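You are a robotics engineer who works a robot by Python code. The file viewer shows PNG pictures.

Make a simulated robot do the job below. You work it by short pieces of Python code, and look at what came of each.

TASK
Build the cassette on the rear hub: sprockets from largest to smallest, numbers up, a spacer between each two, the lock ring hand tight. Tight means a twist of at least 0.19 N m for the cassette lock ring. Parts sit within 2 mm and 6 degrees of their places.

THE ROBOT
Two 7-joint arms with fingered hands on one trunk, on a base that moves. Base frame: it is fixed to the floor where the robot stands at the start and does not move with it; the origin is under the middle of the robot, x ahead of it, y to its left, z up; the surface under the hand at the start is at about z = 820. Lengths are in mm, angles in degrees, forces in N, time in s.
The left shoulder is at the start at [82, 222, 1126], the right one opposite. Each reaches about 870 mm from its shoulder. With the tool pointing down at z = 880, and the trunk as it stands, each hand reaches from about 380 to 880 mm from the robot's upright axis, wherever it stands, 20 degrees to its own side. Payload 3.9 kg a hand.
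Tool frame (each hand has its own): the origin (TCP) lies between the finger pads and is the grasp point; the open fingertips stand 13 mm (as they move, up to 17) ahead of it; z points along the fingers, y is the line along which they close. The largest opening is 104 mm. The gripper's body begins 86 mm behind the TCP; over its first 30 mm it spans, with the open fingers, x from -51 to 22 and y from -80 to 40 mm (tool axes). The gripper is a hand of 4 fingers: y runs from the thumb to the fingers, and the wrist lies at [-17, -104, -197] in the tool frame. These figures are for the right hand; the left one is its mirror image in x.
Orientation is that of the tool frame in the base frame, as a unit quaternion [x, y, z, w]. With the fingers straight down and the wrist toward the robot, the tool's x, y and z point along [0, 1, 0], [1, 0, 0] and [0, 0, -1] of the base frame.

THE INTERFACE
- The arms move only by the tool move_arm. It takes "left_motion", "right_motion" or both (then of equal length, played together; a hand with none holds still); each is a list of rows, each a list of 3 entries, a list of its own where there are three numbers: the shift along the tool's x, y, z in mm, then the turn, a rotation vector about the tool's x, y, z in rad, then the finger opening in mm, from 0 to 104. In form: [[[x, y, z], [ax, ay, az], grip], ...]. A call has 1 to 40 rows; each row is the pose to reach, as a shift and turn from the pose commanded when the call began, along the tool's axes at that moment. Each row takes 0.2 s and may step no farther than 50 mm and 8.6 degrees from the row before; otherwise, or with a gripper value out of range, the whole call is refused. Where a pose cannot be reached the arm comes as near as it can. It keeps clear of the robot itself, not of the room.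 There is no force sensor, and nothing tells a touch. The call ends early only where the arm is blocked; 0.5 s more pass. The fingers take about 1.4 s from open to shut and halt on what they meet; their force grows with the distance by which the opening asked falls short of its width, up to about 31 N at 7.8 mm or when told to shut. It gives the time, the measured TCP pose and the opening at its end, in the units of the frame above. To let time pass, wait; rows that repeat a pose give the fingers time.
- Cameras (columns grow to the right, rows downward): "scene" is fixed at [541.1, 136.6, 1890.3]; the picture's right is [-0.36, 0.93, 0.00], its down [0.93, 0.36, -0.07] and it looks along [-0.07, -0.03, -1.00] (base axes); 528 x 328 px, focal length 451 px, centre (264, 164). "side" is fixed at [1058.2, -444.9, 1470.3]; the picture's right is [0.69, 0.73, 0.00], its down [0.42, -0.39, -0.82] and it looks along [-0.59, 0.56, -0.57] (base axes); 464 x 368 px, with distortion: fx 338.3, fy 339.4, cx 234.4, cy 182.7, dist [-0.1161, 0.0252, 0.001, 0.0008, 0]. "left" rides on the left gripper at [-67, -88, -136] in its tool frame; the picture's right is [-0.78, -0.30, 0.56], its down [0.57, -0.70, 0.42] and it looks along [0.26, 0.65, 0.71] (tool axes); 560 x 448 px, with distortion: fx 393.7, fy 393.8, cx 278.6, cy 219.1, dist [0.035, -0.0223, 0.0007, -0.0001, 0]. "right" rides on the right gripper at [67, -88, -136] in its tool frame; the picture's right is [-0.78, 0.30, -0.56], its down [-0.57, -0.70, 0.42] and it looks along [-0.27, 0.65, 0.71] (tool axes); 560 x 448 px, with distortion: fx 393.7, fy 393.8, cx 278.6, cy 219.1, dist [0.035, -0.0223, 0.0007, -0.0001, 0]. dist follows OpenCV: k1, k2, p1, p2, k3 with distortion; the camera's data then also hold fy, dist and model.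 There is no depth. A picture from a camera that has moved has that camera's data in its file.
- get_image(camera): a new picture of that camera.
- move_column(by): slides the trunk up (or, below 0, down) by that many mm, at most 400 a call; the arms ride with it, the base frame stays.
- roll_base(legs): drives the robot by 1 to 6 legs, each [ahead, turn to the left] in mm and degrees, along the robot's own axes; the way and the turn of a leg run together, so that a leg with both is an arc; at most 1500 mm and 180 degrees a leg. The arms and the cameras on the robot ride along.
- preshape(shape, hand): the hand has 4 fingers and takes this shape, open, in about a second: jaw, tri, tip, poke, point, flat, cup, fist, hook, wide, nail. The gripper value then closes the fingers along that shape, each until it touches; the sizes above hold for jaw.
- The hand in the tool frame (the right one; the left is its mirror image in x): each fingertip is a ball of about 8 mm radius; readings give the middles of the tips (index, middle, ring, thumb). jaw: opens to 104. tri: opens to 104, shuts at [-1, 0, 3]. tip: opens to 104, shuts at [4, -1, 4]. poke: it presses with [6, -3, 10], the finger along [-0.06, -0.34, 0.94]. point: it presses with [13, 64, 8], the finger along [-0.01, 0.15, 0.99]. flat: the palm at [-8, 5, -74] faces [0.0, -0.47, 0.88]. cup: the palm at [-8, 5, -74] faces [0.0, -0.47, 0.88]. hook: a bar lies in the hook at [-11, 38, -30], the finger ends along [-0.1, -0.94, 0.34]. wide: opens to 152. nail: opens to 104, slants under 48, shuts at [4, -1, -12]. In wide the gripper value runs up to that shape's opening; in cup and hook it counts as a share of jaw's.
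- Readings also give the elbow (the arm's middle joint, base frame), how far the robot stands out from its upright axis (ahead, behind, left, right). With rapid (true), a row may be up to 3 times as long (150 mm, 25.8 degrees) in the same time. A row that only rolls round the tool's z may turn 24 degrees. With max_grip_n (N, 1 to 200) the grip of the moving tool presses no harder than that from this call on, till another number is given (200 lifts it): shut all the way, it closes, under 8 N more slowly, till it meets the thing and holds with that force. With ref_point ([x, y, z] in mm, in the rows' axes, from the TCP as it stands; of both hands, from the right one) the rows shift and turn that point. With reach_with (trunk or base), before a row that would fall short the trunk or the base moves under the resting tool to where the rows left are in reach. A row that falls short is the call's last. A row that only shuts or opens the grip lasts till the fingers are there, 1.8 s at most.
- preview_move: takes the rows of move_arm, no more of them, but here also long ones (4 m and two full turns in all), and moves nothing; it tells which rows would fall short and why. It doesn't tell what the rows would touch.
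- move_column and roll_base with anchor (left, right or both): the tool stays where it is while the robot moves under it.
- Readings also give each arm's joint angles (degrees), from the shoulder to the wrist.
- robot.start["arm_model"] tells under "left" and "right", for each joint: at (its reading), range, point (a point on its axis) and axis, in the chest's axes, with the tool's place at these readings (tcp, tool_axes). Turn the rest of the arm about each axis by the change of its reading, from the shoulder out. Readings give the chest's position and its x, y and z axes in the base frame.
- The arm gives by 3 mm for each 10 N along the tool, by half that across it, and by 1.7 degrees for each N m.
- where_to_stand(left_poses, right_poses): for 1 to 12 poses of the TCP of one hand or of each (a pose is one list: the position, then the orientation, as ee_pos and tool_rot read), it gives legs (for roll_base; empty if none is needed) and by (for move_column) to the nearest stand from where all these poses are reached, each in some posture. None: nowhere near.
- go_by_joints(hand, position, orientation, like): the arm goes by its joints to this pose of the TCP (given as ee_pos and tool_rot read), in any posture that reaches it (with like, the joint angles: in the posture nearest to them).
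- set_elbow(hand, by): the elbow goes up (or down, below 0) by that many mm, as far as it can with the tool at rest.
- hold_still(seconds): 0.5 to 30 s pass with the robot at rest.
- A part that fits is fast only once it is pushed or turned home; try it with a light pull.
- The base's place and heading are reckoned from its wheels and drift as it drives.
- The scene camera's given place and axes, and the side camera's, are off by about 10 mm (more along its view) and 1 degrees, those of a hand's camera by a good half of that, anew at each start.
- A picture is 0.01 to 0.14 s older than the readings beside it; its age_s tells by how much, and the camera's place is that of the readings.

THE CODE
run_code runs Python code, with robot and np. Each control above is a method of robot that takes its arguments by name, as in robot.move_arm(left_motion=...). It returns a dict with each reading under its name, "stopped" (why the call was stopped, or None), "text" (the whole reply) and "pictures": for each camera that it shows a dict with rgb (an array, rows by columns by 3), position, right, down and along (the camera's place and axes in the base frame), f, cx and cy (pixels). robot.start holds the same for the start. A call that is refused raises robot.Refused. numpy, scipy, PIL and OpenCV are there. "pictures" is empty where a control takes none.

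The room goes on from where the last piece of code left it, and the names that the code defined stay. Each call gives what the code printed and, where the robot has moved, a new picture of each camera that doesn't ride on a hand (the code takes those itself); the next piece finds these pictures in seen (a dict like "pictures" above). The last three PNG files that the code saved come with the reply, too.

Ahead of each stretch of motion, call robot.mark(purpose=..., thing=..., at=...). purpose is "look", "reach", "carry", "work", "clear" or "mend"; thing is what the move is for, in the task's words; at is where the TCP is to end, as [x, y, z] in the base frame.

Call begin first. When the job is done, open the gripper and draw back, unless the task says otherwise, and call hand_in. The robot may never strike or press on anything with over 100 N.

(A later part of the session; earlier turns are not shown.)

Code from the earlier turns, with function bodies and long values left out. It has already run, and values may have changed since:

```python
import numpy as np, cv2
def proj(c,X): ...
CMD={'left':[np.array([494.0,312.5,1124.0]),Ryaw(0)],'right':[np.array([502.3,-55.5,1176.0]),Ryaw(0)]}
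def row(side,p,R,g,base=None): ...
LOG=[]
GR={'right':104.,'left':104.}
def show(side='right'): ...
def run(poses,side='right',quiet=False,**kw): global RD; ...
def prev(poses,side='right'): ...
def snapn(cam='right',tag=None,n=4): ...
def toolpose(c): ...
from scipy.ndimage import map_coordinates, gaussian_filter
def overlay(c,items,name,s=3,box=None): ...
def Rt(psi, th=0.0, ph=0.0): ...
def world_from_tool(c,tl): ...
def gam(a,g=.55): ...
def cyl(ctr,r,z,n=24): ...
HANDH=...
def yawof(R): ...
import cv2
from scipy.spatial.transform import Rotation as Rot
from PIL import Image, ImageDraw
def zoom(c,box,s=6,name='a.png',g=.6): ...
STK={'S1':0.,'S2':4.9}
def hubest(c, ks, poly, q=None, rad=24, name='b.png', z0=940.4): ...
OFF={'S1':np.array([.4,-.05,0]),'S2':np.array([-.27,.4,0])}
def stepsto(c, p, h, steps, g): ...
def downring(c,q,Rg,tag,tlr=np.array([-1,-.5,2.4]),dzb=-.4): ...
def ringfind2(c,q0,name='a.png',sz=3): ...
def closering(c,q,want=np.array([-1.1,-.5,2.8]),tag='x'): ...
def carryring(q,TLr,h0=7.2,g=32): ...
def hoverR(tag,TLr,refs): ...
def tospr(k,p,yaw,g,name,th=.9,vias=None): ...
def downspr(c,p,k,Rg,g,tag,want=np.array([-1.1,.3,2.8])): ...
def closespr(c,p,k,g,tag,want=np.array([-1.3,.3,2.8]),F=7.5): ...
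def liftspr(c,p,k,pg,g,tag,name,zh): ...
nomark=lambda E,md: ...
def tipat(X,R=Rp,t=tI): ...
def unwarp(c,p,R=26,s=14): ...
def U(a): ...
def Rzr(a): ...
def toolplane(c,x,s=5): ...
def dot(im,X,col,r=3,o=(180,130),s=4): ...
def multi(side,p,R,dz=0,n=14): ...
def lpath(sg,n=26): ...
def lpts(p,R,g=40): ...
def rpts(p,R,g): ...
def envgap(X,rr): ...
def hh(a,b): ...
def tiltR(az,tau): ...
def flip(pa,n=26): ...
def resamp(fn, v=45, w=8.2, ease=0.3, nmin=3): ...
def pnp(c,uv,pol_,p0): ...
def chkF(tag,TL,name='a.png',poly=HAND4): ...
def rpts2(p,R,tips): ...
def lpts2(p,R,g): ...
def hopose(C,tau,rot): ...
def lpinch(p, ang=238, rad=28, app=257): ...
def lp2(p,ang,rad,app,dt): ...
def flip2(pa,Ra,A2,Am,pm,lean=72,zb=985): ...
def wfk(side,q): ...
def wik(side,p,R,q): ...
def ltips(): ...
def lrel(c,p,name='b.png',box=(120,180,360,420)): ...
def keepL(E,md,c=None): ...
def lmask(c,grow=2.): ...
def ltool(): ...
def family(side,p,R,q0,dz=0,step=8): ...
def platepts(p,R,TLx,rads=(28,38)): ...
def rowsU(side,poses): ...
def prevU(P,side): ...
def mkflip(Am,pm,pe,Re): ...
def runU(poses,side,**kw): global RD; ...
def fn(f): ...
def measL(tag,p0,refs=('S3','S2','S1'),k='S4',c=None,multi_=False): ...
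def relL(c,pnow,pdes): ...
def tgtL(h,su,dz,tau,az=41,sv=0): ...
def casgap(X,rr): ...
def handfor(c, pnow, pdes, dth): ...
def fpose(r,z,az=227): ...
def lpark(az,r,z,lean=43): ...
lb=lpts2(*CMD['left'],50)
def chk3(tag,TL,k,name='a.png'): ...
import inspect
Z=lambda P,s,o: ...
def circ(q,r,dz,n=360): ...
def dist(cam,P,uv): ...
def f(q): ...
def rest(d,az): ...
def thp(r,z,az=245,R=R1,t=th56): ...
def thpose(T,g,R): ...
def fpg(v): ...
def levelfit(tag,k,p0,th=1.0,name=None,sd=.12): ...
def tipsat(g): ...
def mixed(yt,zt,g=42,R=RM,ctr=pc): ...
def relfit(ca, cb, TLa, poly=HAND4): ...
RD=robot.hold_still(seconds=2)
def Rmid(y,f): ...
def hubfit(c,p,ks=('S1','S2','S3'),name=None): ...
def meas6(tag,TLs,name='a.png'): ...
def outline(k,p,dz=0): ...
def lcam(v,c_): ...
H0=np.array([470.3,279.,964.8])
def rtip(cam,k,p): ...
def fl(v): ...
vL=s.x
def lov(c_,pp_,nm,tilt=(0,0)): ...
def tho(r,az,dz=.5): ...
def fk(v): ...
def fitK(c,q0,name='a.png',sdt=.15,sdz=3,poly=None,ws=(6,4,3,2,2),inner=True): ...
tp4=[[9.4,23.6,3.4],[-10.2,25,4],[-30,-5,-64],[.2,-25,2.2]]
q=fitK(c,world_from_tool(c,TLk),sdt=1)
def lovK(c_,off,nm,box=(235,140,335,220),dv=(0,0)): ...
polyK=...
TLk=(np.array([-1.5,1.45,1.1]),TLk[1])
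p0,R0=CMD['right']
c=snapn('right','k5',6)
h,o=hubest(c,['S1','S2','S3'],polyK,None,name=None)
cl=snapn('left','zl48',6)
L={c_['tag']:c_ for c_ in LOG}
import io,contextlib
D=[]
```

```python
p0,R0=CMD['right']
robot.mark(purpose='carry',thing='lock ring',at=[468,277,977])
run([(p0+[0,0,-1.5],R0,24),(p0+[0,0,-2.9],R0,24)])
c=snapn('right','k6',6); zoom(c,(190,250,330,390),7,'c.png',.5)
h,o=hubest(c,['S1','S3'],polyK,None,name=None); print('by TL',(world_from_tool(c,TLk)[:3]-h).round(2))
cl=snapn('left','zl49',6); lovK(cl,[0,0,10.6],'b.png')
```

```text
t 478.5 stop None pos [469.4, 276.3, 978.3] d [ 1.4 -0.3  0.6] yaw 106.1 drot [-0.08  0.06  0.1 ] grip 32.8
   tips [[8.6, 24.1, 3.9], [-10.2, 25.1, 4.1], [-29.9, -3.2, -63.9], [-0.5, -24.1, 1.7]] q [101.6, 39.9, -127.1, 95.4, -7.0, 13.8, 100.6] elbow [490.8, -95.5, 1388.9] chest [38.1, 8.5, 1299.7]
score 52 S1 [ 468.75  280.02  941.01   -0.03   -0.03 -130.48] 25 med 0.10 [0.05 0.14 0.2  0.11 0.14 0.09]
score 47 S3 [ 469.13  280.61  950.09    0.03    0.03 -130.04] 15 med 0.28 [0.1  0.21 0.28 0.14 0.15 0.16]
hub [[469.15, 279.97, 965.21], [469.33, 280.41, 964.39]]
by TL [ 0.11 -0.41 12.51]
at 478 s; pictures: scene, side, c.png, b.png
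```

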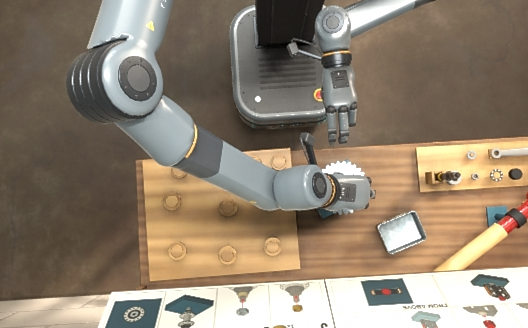

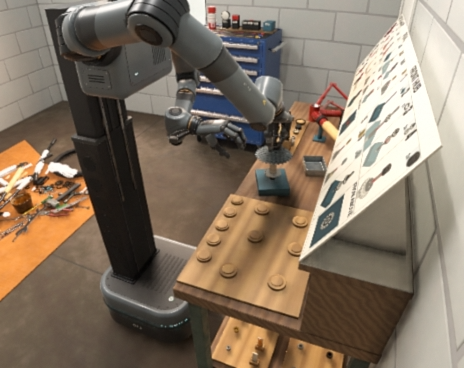

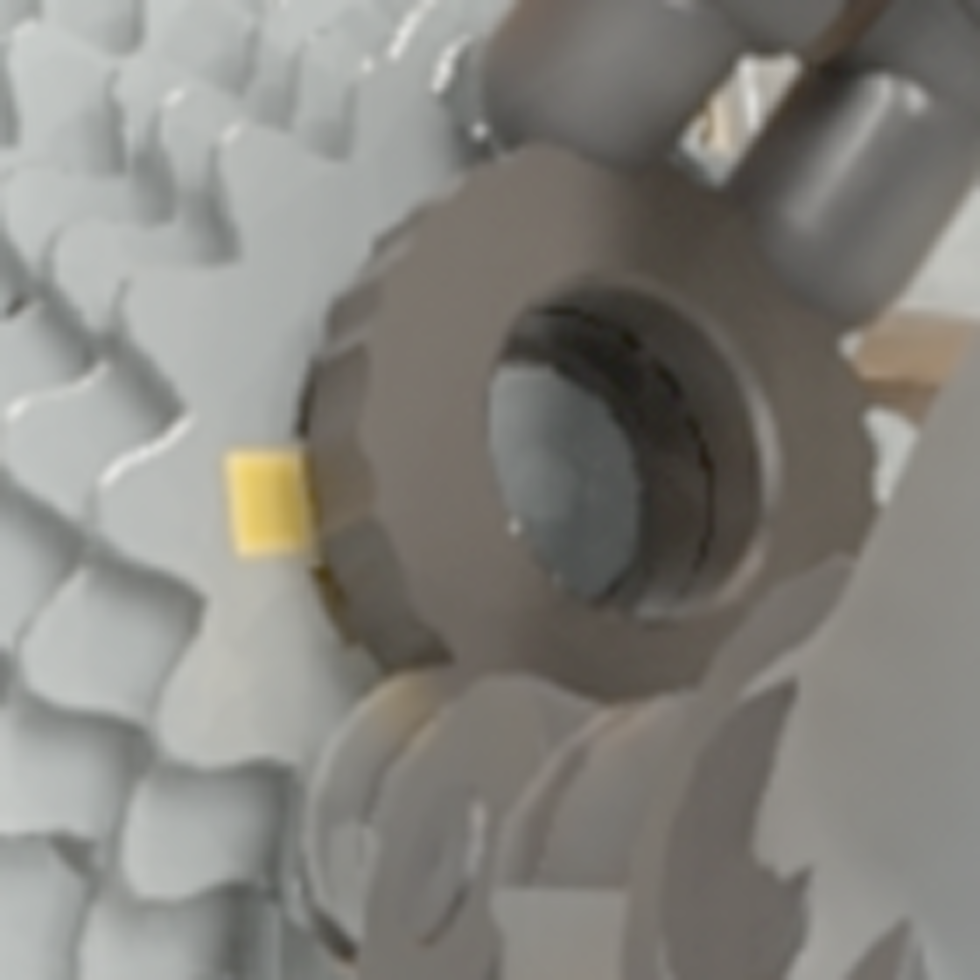

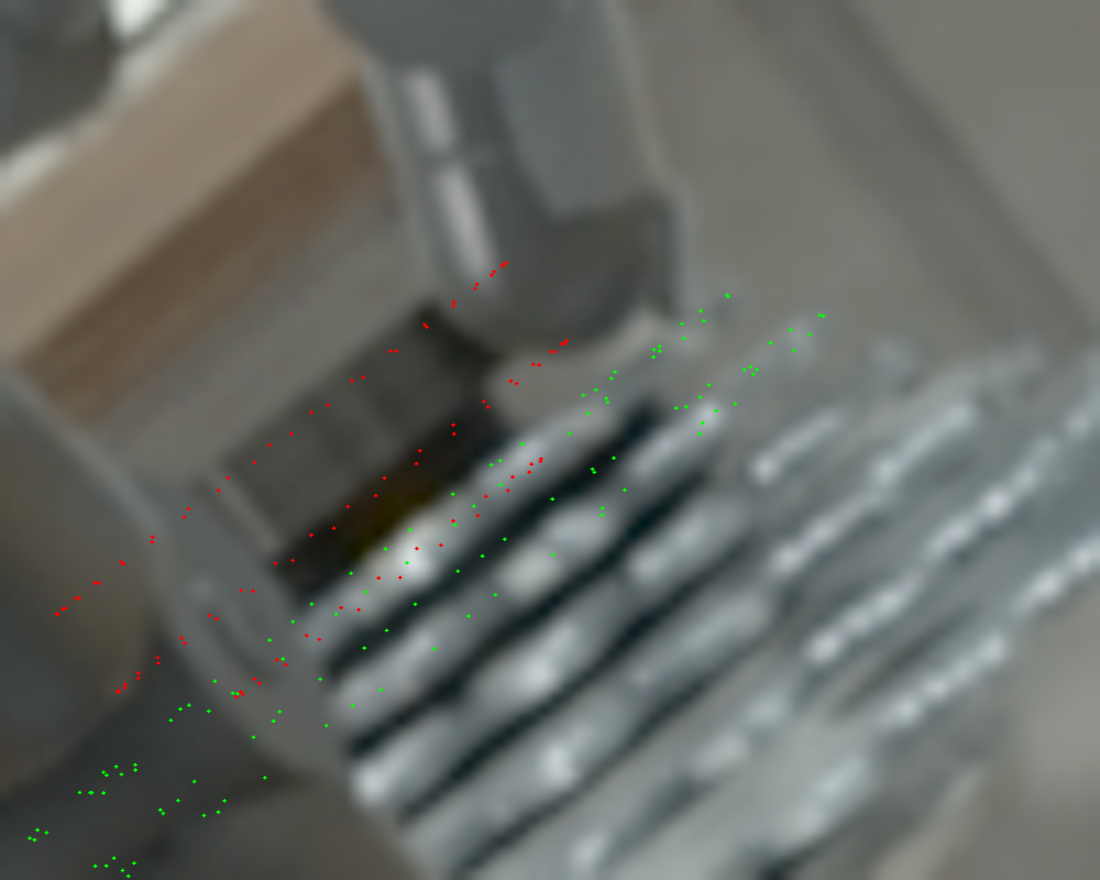

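```python
def hubcmd(psi): return np.array([469.0,278.3,0])+(106-psi)/123*np.array([1.0,.85,0])
def kpose(psi,z,tl=None,th=.3):
    R=Rt(psi,th); tl=TLk[0] if tl is None else tl; p=hubcmd(psi)-R@np.r_[tl[:2],0]; p[2]=z; return p,R
p0,R0=CMD['right']; print(p0,kpose(106,p0[2])[0])
ys=np.linspace(106,-24,17)[1:]
P=[(*kpose(y_,p0[2]-.5*(106-y_)/130),24) for y_ in ys]
print(prev(P)[:60],'left gap',min(hh(rpts2(p_,R_,tp4),lb) for p_,R_,g_ in P).round())
robot.mark(purpose='work',thing='lock ring',at=[float(x) for x in P[-1][0].round()])
run(P)
c=snapn('right','k7',6); zoom(c,(190,250,330,390),7,'c.png',.5)
h,o=hubest(c,['S1','S3'],polyK,None,name=None); print('by TL',(world_from_tool(c,TLk)[:3]-h).round(2))
cl=snapn('left','zl50',6); lovK(cl,[0,0,11.6],'b.png')
```

```text
[467.99556644 276.60058831 977.69527804] [467.95777614 276.49273361 977.69527804]
every row is in reach
right fingertips at the last pose, as  left gap 64.0
t 482.1 stop None pos [468.3, 281.0, 978.3] d [-1.  -0.2  1.1] yaw -24.3 drot [-0.2  -0.07 -0.34] grip 33.7
   tips [[8.6, 24.1, 3.9], [-10.2, 25.1, 4.1], [-29.9, -3.2, -63.9], [1.2, -23.6, 1.3]] q [108.3, 13.3, -113.7, 98.1, 84.2, -79.6, 155.2] elbow [430.1, 36.1, 1385.7] chest [38.4, 8.6, 1299.4]
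score 56 S1 [ 471.05  279.59  941.38    0.07   -0.   -130.62] 24 med 0.10 [0.11 0.1  0.21 0.13 0.13 0.09]
score 36 S3 [ 471.39  279.56  950.89   -0.06   -0.16 -130.51] 15 med 0.31 [0.17 0.18 0.29 0.15 0.13 0.17]
hub [[471.45, 279.54, 965.58], [471.59, 279.36, 965.19]]
by TL [-0.04 -0.26 11.1 ]
at 482 s; pictures: scene, side, c.png, b.png
```

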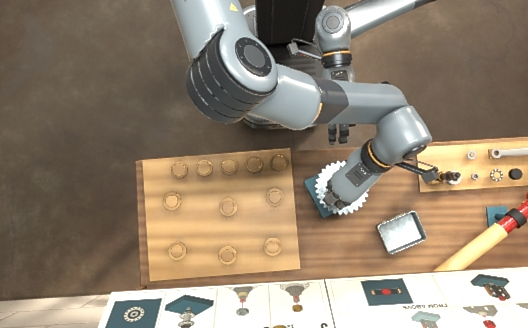

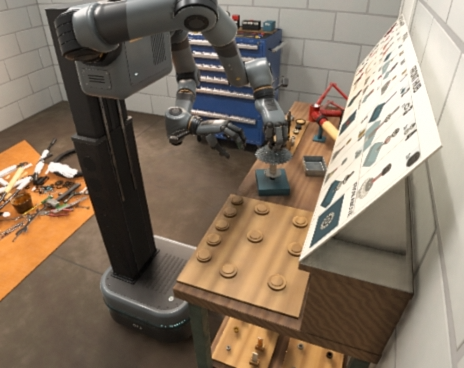

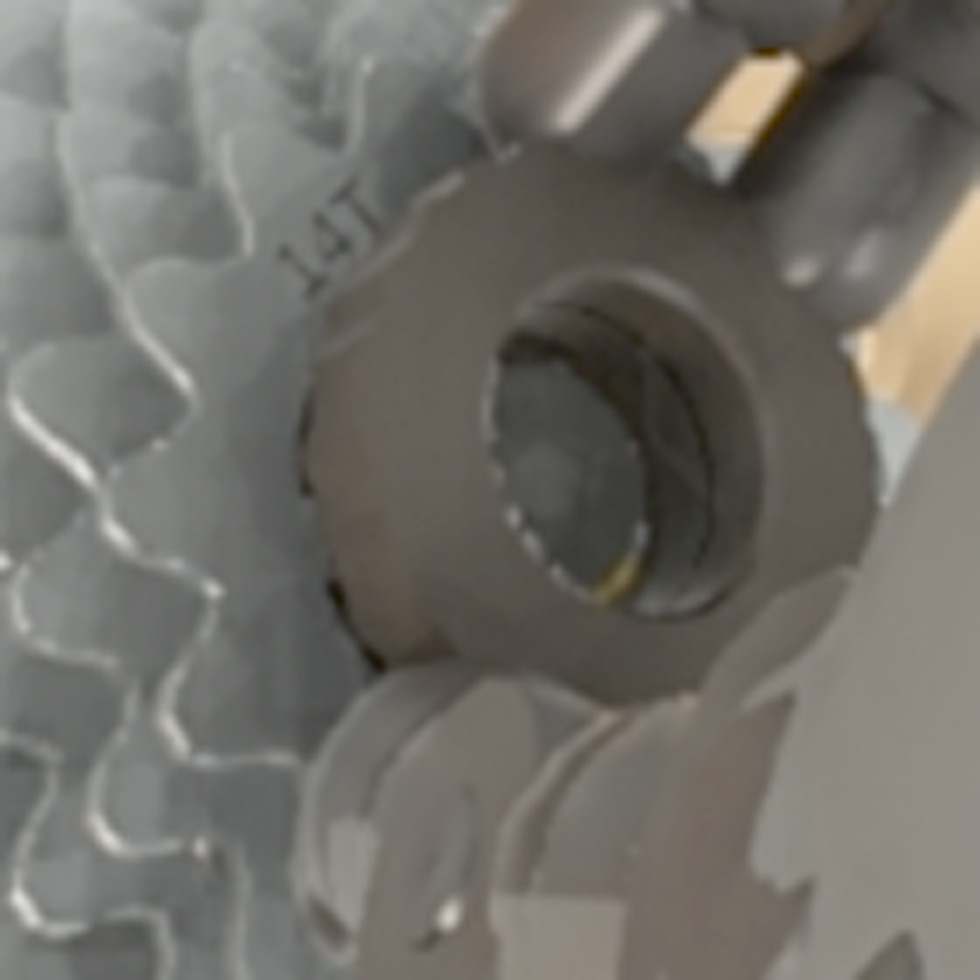

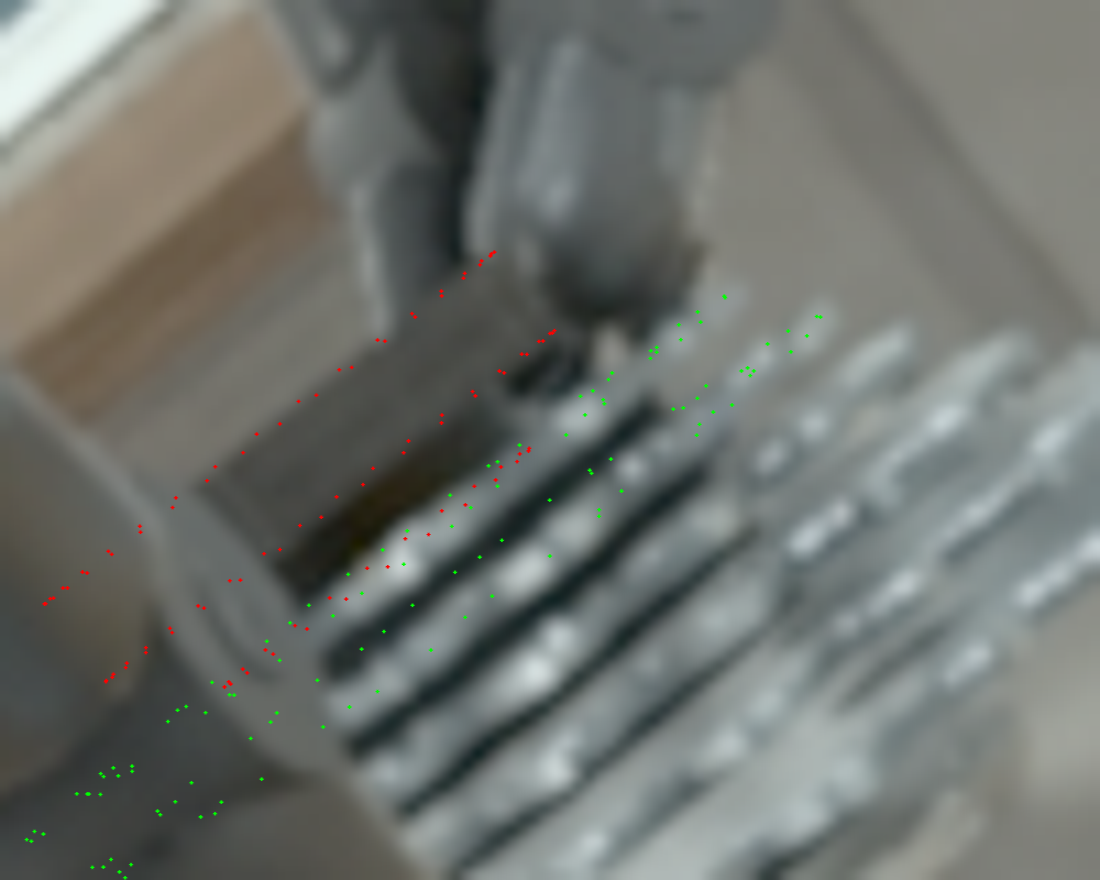

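```python
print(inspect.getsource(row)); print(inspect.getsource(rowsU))
# best fixed pivot for pure rolls
Y=np.linspace(106,-24,14); A=[];B=[]
for y_ in Y:
    p_,R_=kpose(y_,0); A.append(np.c_[np.eye(2),-R_[:2,:2]]); B.append(p_[:2])
sol,res,_,_=np.linalg.lstsq(np.vstack(A),np.concatenate(B),rcond=None); print(sol.round(2),np.abs(np.vstack(A)@sol-np.concatenate(B)).max().round(2))
def ktop(c_):
    # height of the lock ring's top edge over the 14T, from the left view
    cam=lcam(vL,c_); G=c_['img'].mean(2); out=[]
    zs=np.arange(-12,22,.1); prof=[]
    for z_ in zs:
        X=np.array([H0+U(a_)*19.5+[0,0,z_] for a_ in np.arange(205,262,3)]); uv=proj(cam,X); prof.append(map_coordinates(G,[uv[:,1],uv[:,0]],order=3).mean())
    return zs,np.array(prof)
import matplotlib; matplotlib.use('Agg'); import matplotlib.pyplot as plt
L={c_['tag']:c_ for c_ in LOG}
plt.figure(figsize=(10,5))
for t in ('zl46','zl48','zl49','zl50'): zs,pr=ktop(L[t]); plt.plot(zs,pr,label=t)
plt.legend(); plt.grid(); plt.savefig('a.png'); plt.close()
```

```text
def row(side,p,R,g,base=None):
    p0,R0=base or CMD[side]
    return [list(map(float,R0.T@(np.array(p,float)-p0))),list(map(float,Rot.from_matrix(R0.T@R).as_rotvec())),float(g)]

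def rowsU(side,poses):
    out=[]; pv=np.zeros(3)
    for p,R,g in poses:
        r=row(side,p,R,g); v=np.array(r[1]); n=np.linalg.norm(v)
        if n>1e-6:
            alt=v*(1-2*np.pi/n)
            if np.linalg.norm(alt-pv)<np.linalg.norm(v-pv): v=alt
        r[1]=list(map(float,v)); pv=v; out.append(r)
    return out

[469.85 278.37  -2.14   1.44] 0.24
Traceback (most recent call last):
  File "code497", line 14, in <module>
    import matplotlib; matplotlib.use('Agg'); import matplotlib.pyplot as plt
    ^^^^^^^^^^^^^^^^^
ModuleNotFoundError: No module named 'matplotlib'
at 482 s; pictures: none, as the robot has not moved
```

```python
L={c_['tag']:c_ for c_ in LOG}
def kheight(c_,verbose=True):
    zs,pr=ktop(c_); g=np.gradient(pr)
    # reference: dark band of the last spacer; top edge: strongest rise above +5
    mk=(zs>-6.5)&(zs<-.5); w=np.clip(pr[mk].min()+12-pr[mk],0,None); zd=(w*zs[mk]).sum()/w.sum()
    mk=(zs>6)&(zs<16); i=np.argmax(np.where(mk,g,-9)); mk=np.abs(zs-zs[i])<.9; w=np.clip(g[mk]-.5*g[i],0,None); zt=(w*zs[mk]).sum()/w.sum()
    if verbose: print(c_['tag'],'spacer band %.2f top edge %.2f -> top %.2f'%(zd,zt,zt-zd-2.85))
    return zt-zd-2.85
def strips(tags,name='a.png'):
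    S=[]
    for t in tags:
        c_=L[t] if isinstance(t,str) else t; cam=lcam(vL,c_); a=np.arange(195,312,.5); zs=np.arange(18,-12,-.05)
        X=H0+np.stack([np.cos(np.radians(a))[None]*19.5+0*zs[:,None],np.sin(np.radians(a))[None]*19.5+0*zs[:,None],zs[:,None]+0*a[None]],-1); uv=proj(cam,X.reshape(-1,3)).reshape(len(zs),len(a),2).astype(np.float32)
        im=cv2.remap(gam(c_['rgb'],.5),uv[...,0],uv[...,1],cv2.INTER_CUBIC)
        for z_ in range(-10,18,2): im[int(round((18-z_)/.05)),:10 if z_%10 else 30]=(255,0,0)
        S.append(im)
    Image.fromarray(np.hstack(S)).save(name)
for t in ('zl48','zl49','zl50'): kheight(L[t])
strips(['zl46','zl48','zl49','zl50'])
```

```text
zl48 spacer band -3.15 top edge 13.16 -> top 13.46
zl49 spacer band -3.30 top edge 11.87 -> top 12.32
zl50 spacer band -3.14 top edge 11.61 -> top 11.90
at 482 s; pictures: a.png
```

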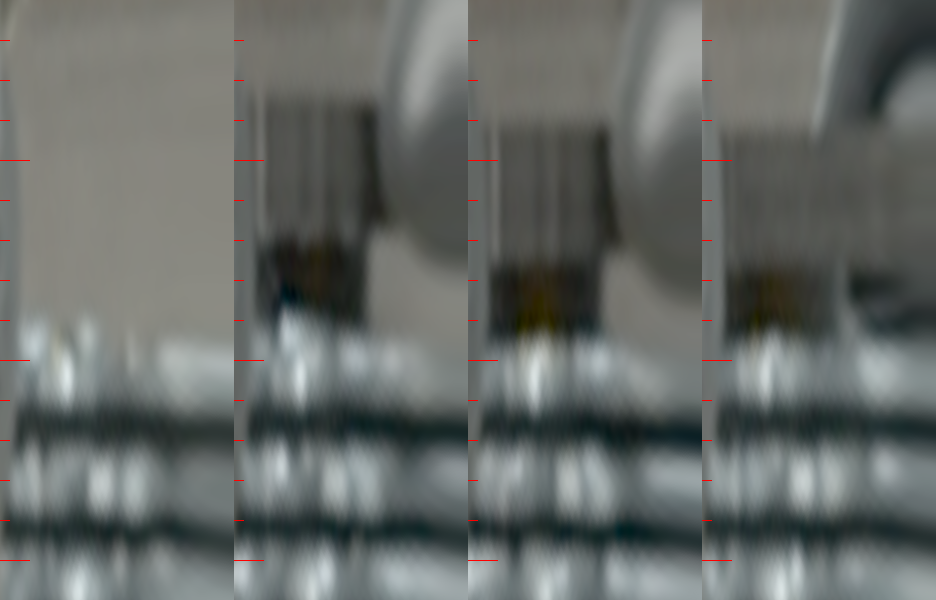

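```python
PV=np.array([469.85,278.37,0]); TV=np.array([-2.14,1.44,0])
def rollrows(angs,dzs,gs):
    # pure rolls about the pivot; the small height changes ride on the first and last rows
    return [[[0.,0.,-float(dz)],[0.,0.,-float(np.radians(a))],float(g)] for a,dz,g in zip(angs,dzs,gs)]
def roll(angs,dzs,gs,**kw):
    global RD
    p0,R0=CMD['right']; RD=robot.move_arm(right_motion=rollrows(angs,dzs,gs),ref_point=[float(x) for x in TV],**kw)
    R1=R0@Rot.from_rotvec([0,0,-np.radians(angs[-1])]).as_matrix(); CMD['right']=[p0+R0@(TV+[0,0,-dzs[-1]])-R1@TV,R1]; GR['right']=gs[-1]
    if RD['stopped'] or 'short' in RD['text']: print('!!',RD['text'])
    show('right')
p0,R0=CMD['right']; R_=Rt(-24,0); pp=PV-R_@TV; pp[2]=978.6
robot.mark(purpose='work',thing='lock ring',at=[468,277,978])
run([(p0+[0,0,.8],R0,36),(pp,R_,46)],quiet=True)
back=np.array([6,20,39,59,79,98,114,125,130.])
try:
    roll(np.r_[back,130],[0]*10,[46]*9+[24])
except robot.Refused as e: print('refused',e)
c=snapn('right','k8',4); zoom(c,(190,250,330,390),7,'c.png',.5)
cl=snapn('left','zl51',6); kheight(cl); lovK(cl,[0,0,11.6],'b.png')
```

```text
t 486.5 stop None pos [467.8, 274.7, 977.2] d [-0.4 -1.7 -1.4] yaw 106.0 drot [-0.1  -0.13 -0.02] grip 34.4
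   tips [[9.3, 24.1, 3.5], [-10.9, 26.7, 3.9], [-30.4, -6.1, -61.5], [0.5, -23.9, 1.8]] q [104.6, 38.3, -130.7, 98.2, 7.2, 11.5, 88.8] elbow [488.9, -85.8, 1400.8] chest [37.3, 9.3, 1300.0]
zl51 spacer band -3.29 top edge 11.58 -> top 12.01
at 486 s; pictures: scene, side, c.png, b.png
```

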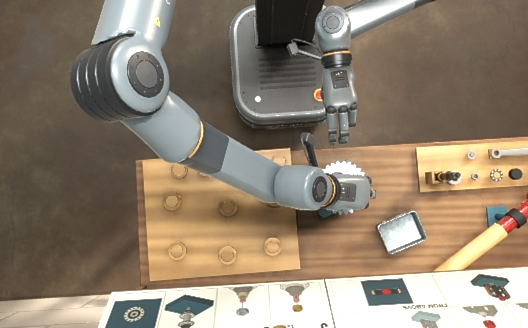

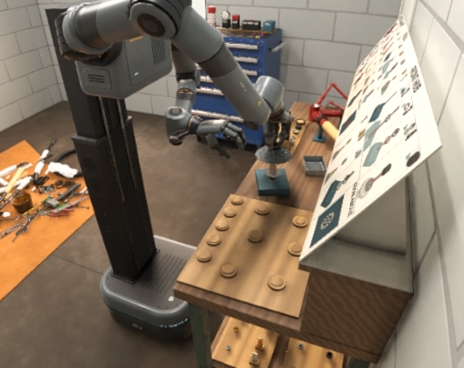

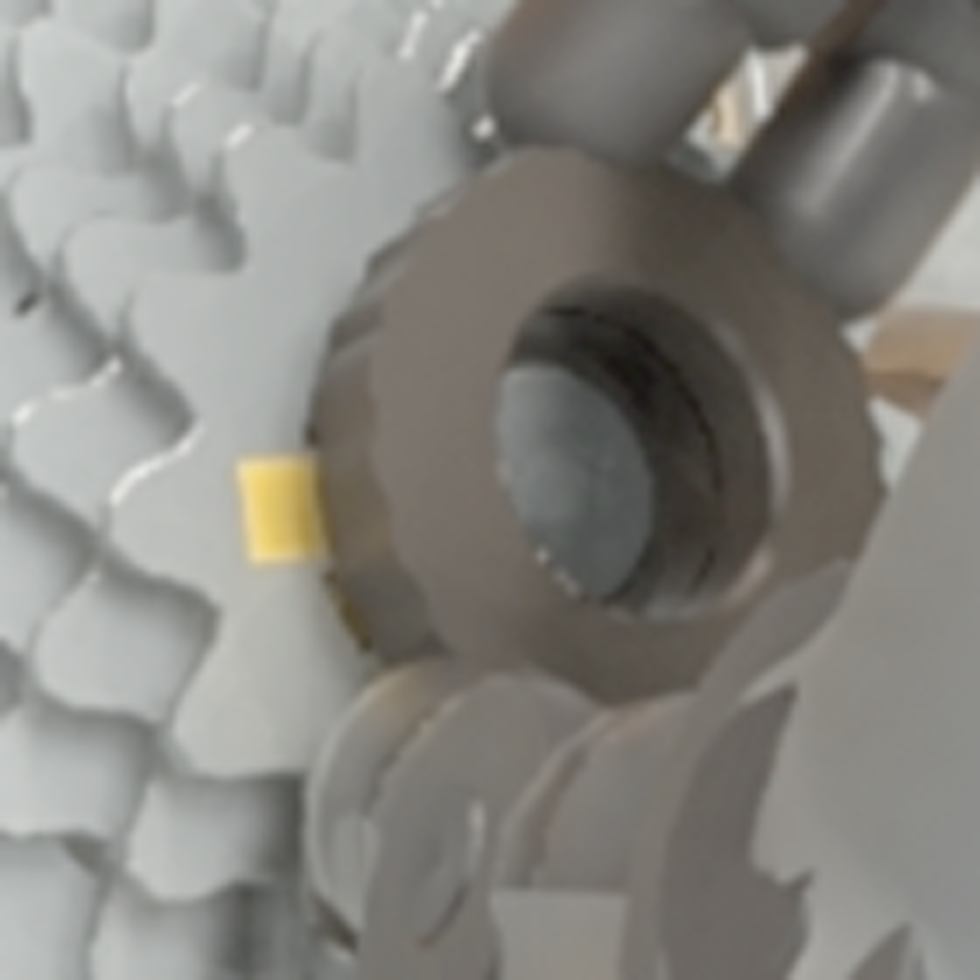

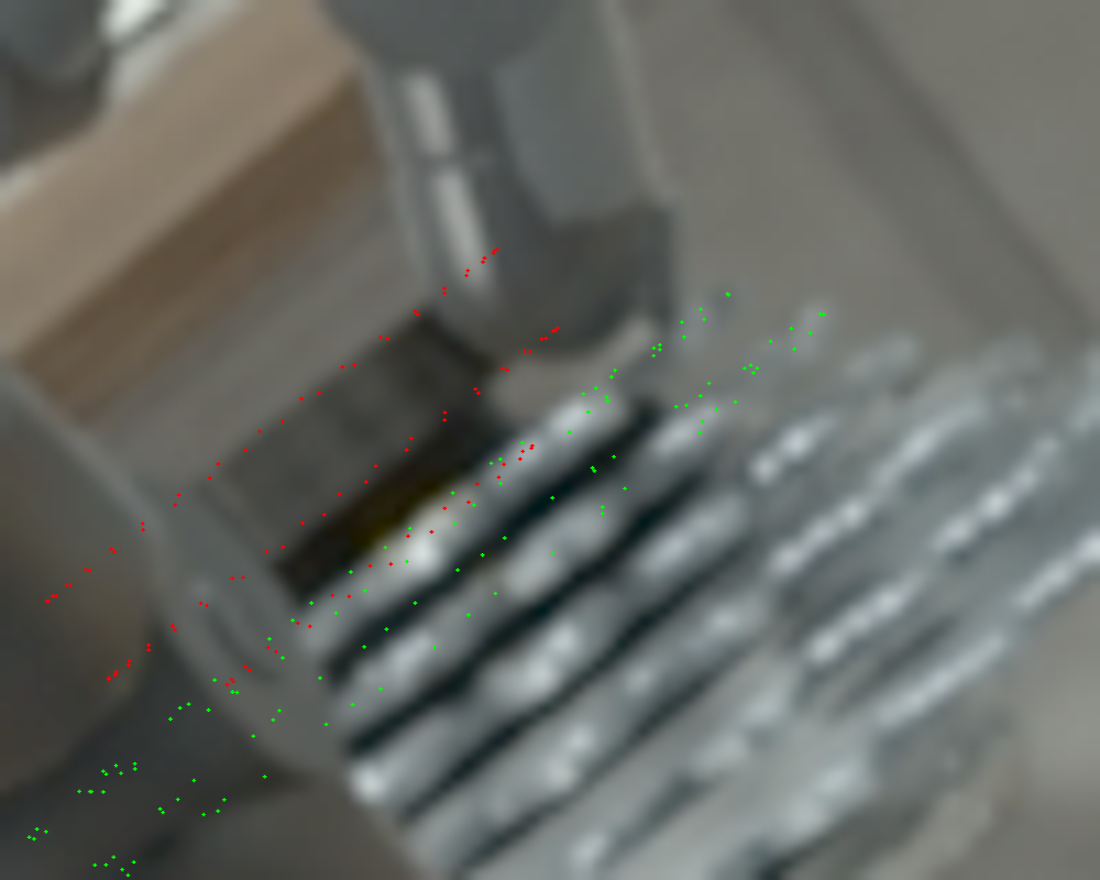

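```python
fw=np.array([5,16,31,48,65,82,99,114,125,130.])
def cycle(feed=.7,dz=0,g=24,go=46,**kw):
    angs=np.r_[-fw,-130,-130+back,0]; dzs=np.r_[[-feed]*len(fw),dz,[dz]*len(back),dz]; gs=[g]*len(fw)+[go]*(1+len(back))+[g]
    roll(angs,dzs,gs,**kw)
cycle()
c=snapn('right','k9',3); zoom(c,(190,250,330,390),7,'c.png',.5)
cl=snapn('left','zl52',6); kheight(cl); lovK(cl,[0,0,11.2],'b.png')
```

```text
t 492.9 stop None pos [468.2, 276.3, 977.5] d [ 0.  -0.1 -1.1] yaw 106.0 drot [ 0.02 -0.11 -0.02] grip 33.6
   tips [[9.3, 24.1, 3.5], [-12.1, 24.9, 3.5], [-31.0, -7.0, -60.7], [0.4, -24.1, 3.1]] q [104.6, 38.4, -130.6, 98.1, 6.7, 11.6, 89.4] elbow [483.6, -86.2, 1398.9] chest [37.8, 8.1, 1299.1]
zl52 spacer band -3.22 top edge 11.21 -> top 11.58
at 493 s; pictures: scene, side, c.png, b.png
```

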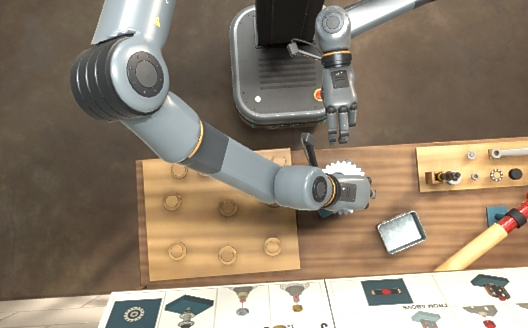

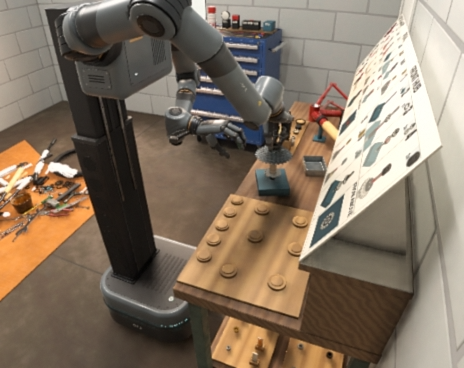

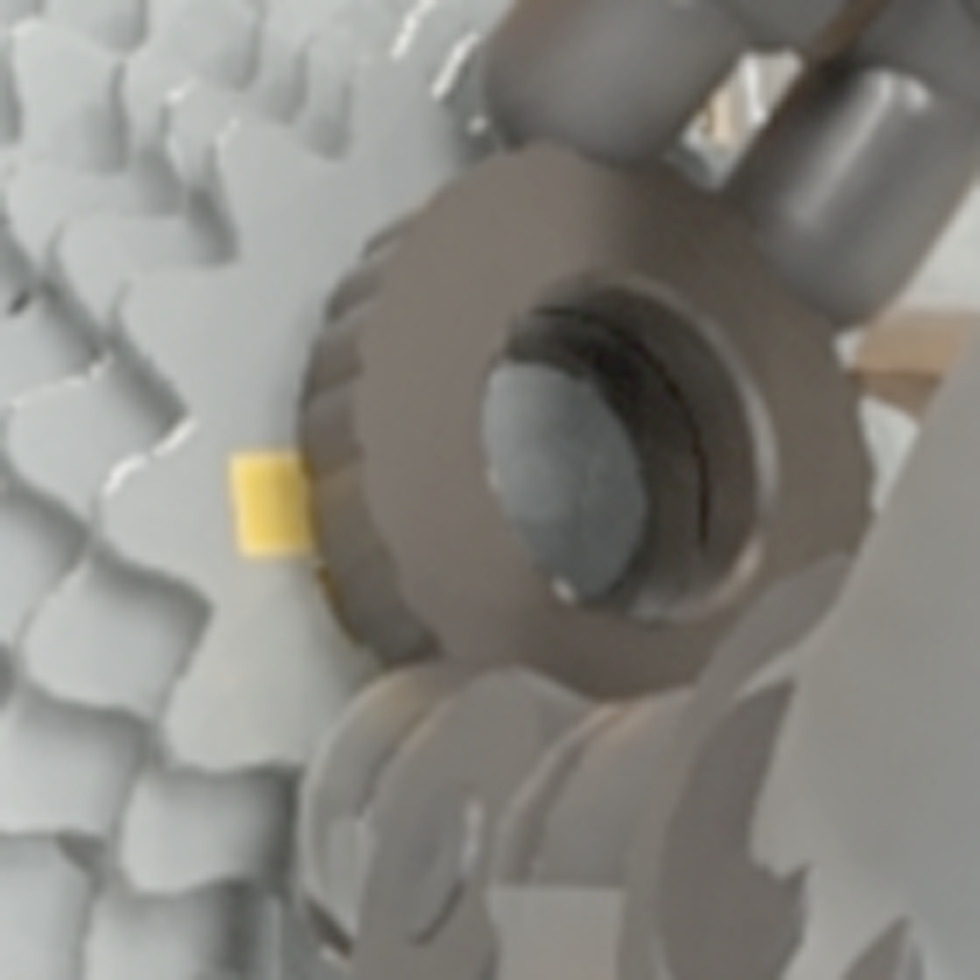

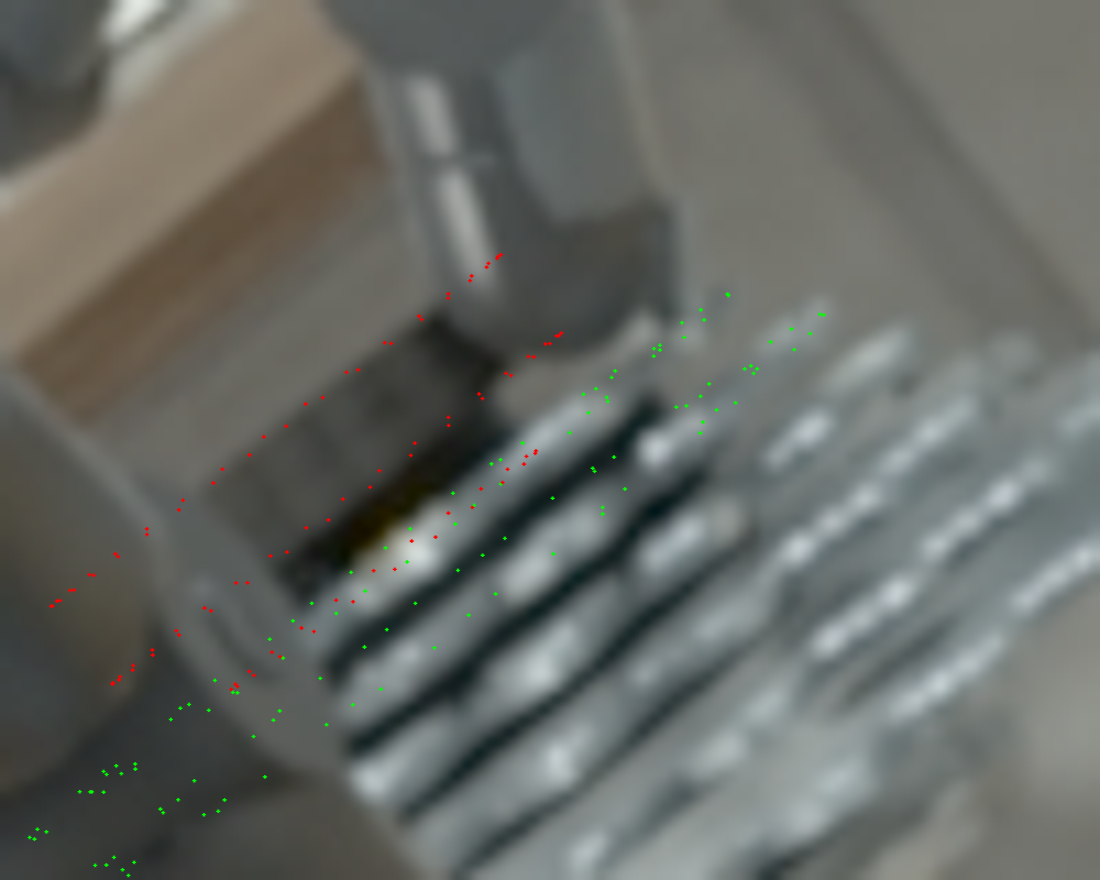

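```python
HS=[12.32,12.0,11.58]
for i in range(4):
    cycle(feed=.5)
    cl=snapn('left','zm%d'%len(HS),6); HS.append(kheight(cl))
    if RD['stopped'] or HS[-2]-HS[-1]<.1: break
c=snapn('right','k10',3); zoom(c,(190,250,330,390),7,'c.png',.5); lovK(cl,[0,0,HS[-1]-.35],'b.png')
```

```text
t 499.2 stop None pos [469.7, 275.7, 977.1] d [ 1.5 -0.7 -1.5] yaw 106.0 drot [ 0.03 -0.23 -0.02] grip 36.0
   tips [[9.1, 24.9, 2.9], [-12.1, 24.9, 3.5], [-30.0, -6.6, -60.2], [-0.1, -24.0, 2.4]] q [104.2, 38.6, -130.3, 97.7, 5.4, 11.9, 90.3] elbow [488.7, -84.4, 1396.2] chest [37.9, 8.2, 1299.4]
zm3 spacer band -3.14 top edge 10.88 -> top 11.17
t 505.6 stop None pos [468.3, 275.3, 977.4] d [ 0.1 -1.1 -1.2] yaw 106.1 drot [-0.08 -0.24  0.1 ] grip 33.6
   tips [[8.9, 23.7, 3.8], [-11.4, 24.9, 2.6], [-29.5, -6.7, -62.1], [0.1, -24.1, 3.1]] q [105.2, 38.1, -131.2, 98.5, 9.1, 11.4, 87.3] elbow [486.1, -84.5, 1401.3] chest [37.9, 8.1, 1299.3]
zm4 spacer band -3.18 top edge 10.51 -> top 10.84
t 511.9 stop None pos [467.8, 275.4, 977.3] d [-0.4 -1.  -1.3] yaw 106.0 drot [-0.03  0.23 -0.02] grip 34.6
   tips [[8.9, 23.7, 3.8], [-11.3, 24.8, 4.1], [-29.6, -7.3, -59.7], [0.2, -23.8, 1.9]] q [105.2, 38.2, -131.1, 98.5, 9.3, 11.6, 87.2] elbow [486.4, -87.5, 1395.9] chest [37.4, 8.5, 1298.9]
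zm5 spacer band -3.14 top edge 10.12 -> top 10.41
t 518.2 stop None pos [468.8, 275.2, 977.1] d [ 0.6 -1.2 -1.5] yaw 106.0 drot [ 0.02 -0.11 -0.02] grip 34.7
   tips [[9.1, 25.8, 4.3], [-11.0, 24.8, 2.9], [-29.6, -7.3, -59.7], [0.5, -25.4, 2.6]] q [104.8, 38.4, -130.9, 98.5, 8.6, 11.3, 87.6] elbow [486.3, -83.6, 1401.5] chest [37.0, 9.1, 1299.2]
zm6 spacer band -3.15 top edge 9.64 -> top 9.94
at 518 s; pictures: scene, side, c.png, b.png
```

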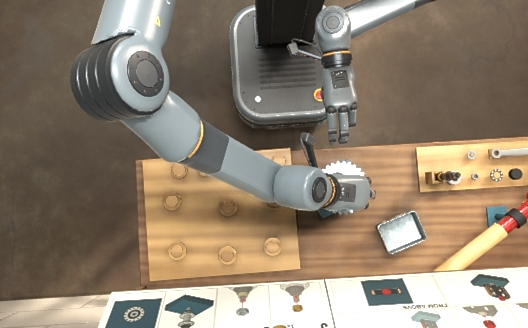

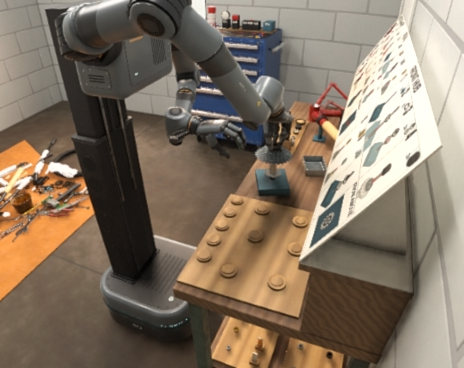

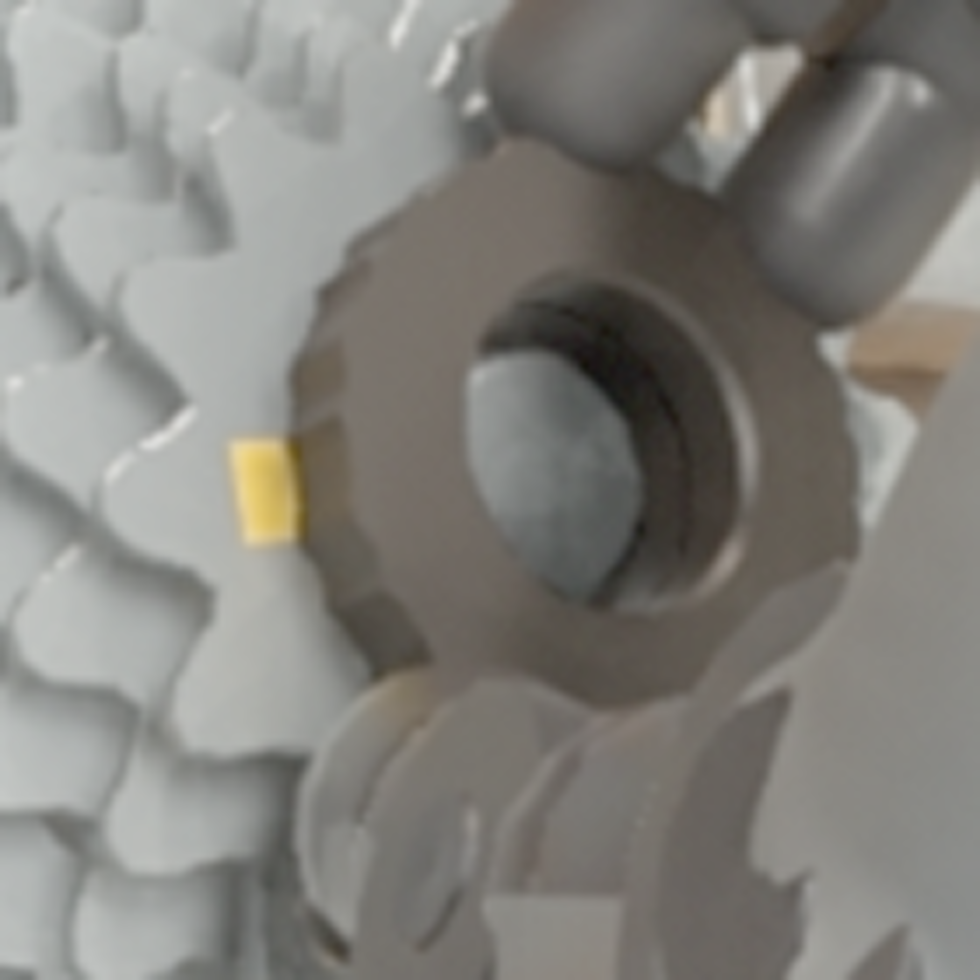

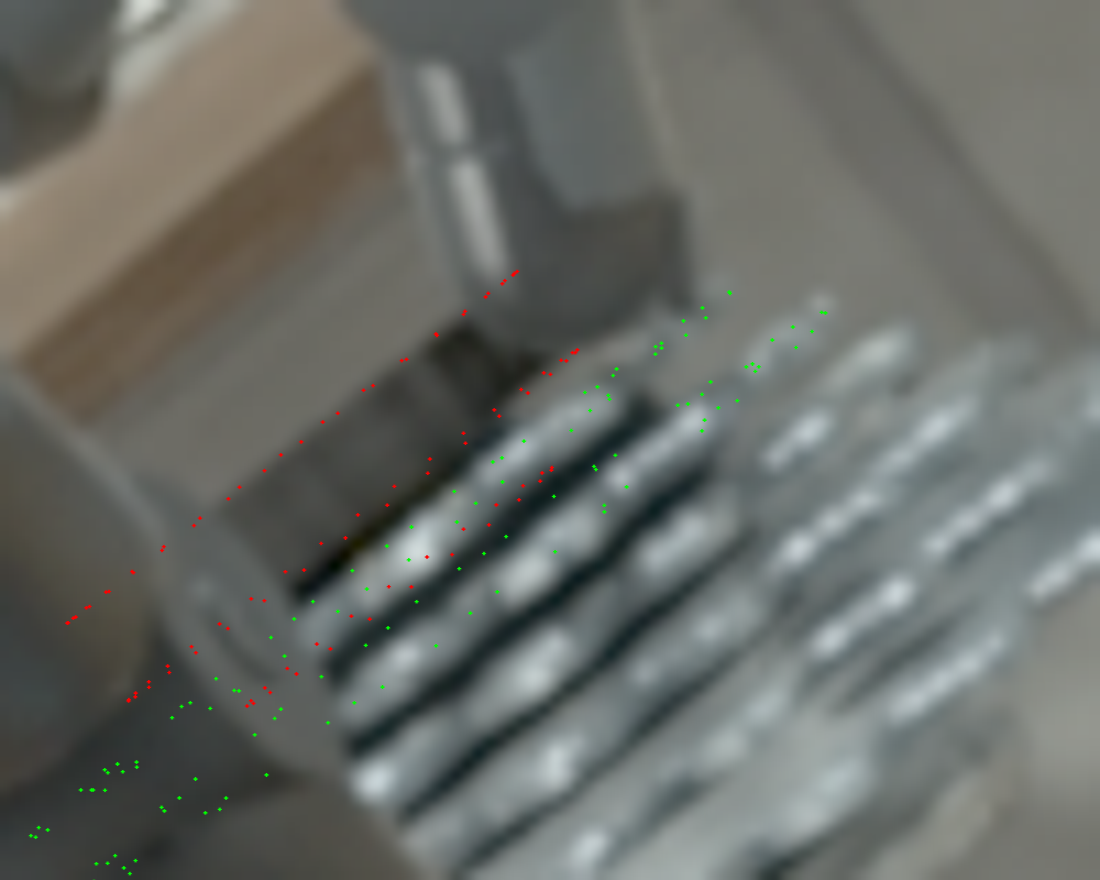

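```python
for i in range(4):
    cycle(feed=.4 if i==0 else .2,dz=-.5 if i<2 else 0)
    cl=snapn('left','zm%d'%len(HS),6); HS.append(kheight(cl))
    if RD['stopped'] or HS[-2]-HS[-1]<.15: break
print(CMD['right'][0])
c=snapn('right','k11',4); zoom(c,(190,250,330,390),7,'c.png',.5); lovK(cl,[0,0,HS[-1]-.35],'b.png'); strips([x for x in LOG if x['tag'] and x['tag'].startswith('zm')][-4:])
```

```text
t 524.3 stop None pos [468.8, 275.1, 977.2] d [ 0.6 -1.3 -0.9] yaw 105.9 drot [-0.05  0.34 -0.13] grip 35.1
   tips [[9.1, 25.8, 4.3], [-10.7, 25.0, 3.9], [-30.4, -7.1, -57.7], [0.1, -24.9, 2.8]] q [104.6, 38.5, -130.5, 97.7, 6.0, 12.2, 90.2] elbow [486.2, -84.9, 1398.3] chest [37.3, 8.2, 1298.1]
zm7 spacer band -2.92 top edge 9.33 -> top 9.40
t 530.8 stop None pos [469.4, 274.5, 975.7] d [ 1.2 -1.9 -1.9] yaw 106.1 drot [ 0.03 -0.23  0.1 ] grip 41.0
   tips [[8.8, 29.0, 4.2], [-10.9, 30.9, 3.9], [-29.8, -7.4, -61.6], [0.1, -25.2, 1.8]] q [104.4, 38.5, -130.4, 98.0, 6.2, 11.5, 89.5] elbow [486.2, -84.9, 1398.3] chest [37.0, 8.7, 1300.7]
zm8 spacer band -2.99 top edge 8.98 -> top 9.13
t 536.7 stop None pos [467.1, 276.7, 977.9] d [-1.1  0.3  0.3] yaw 105.7 drot [-0.08 -0.24 -0.26] grip 40.2
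   tips [[8.5, 26.7, 3.3], [-10.9, 30.9, 3.9], [-30.0, -6.5, -60.3], [-0.1, -28.2, 3.1]] q [104.7, 38.6, -130.5, 98.1, 5.2, 11.5, 90.9] elbow [486.2, -84.9, 1398.3] chest [37.6, 8.2, 1297.9]
zm9 spacer band -2.79 top edge 8.89 -> top 8.83
t 542.4 stop None pos [469.5, 276.3, 978.1] d [ 1.3 -0.1  0.5] yaw 106.0 drot [-0.02  0.11 -0.02] grip 40.6
   tips [[9.0, 27.4, 3.7], [-10.7, 29.6, 3.6], [-30.8, -6.3, -55.3], [-0.2, -26.9, 3.5]] q [105.1, 38.3, -131.0, 98.3, 8.2, 11.8, 88.3] elbow [484.8, -84.3, 1399.8] chest [37.8, 8.1, 1297.8]
zm10 spacer band -2.82 top edge 8.97 -> top 8.94
[468.18981776 276.39591922 977.6       ]
at 542 s; pictures: scene, side, c.png, b.png, a.png
```

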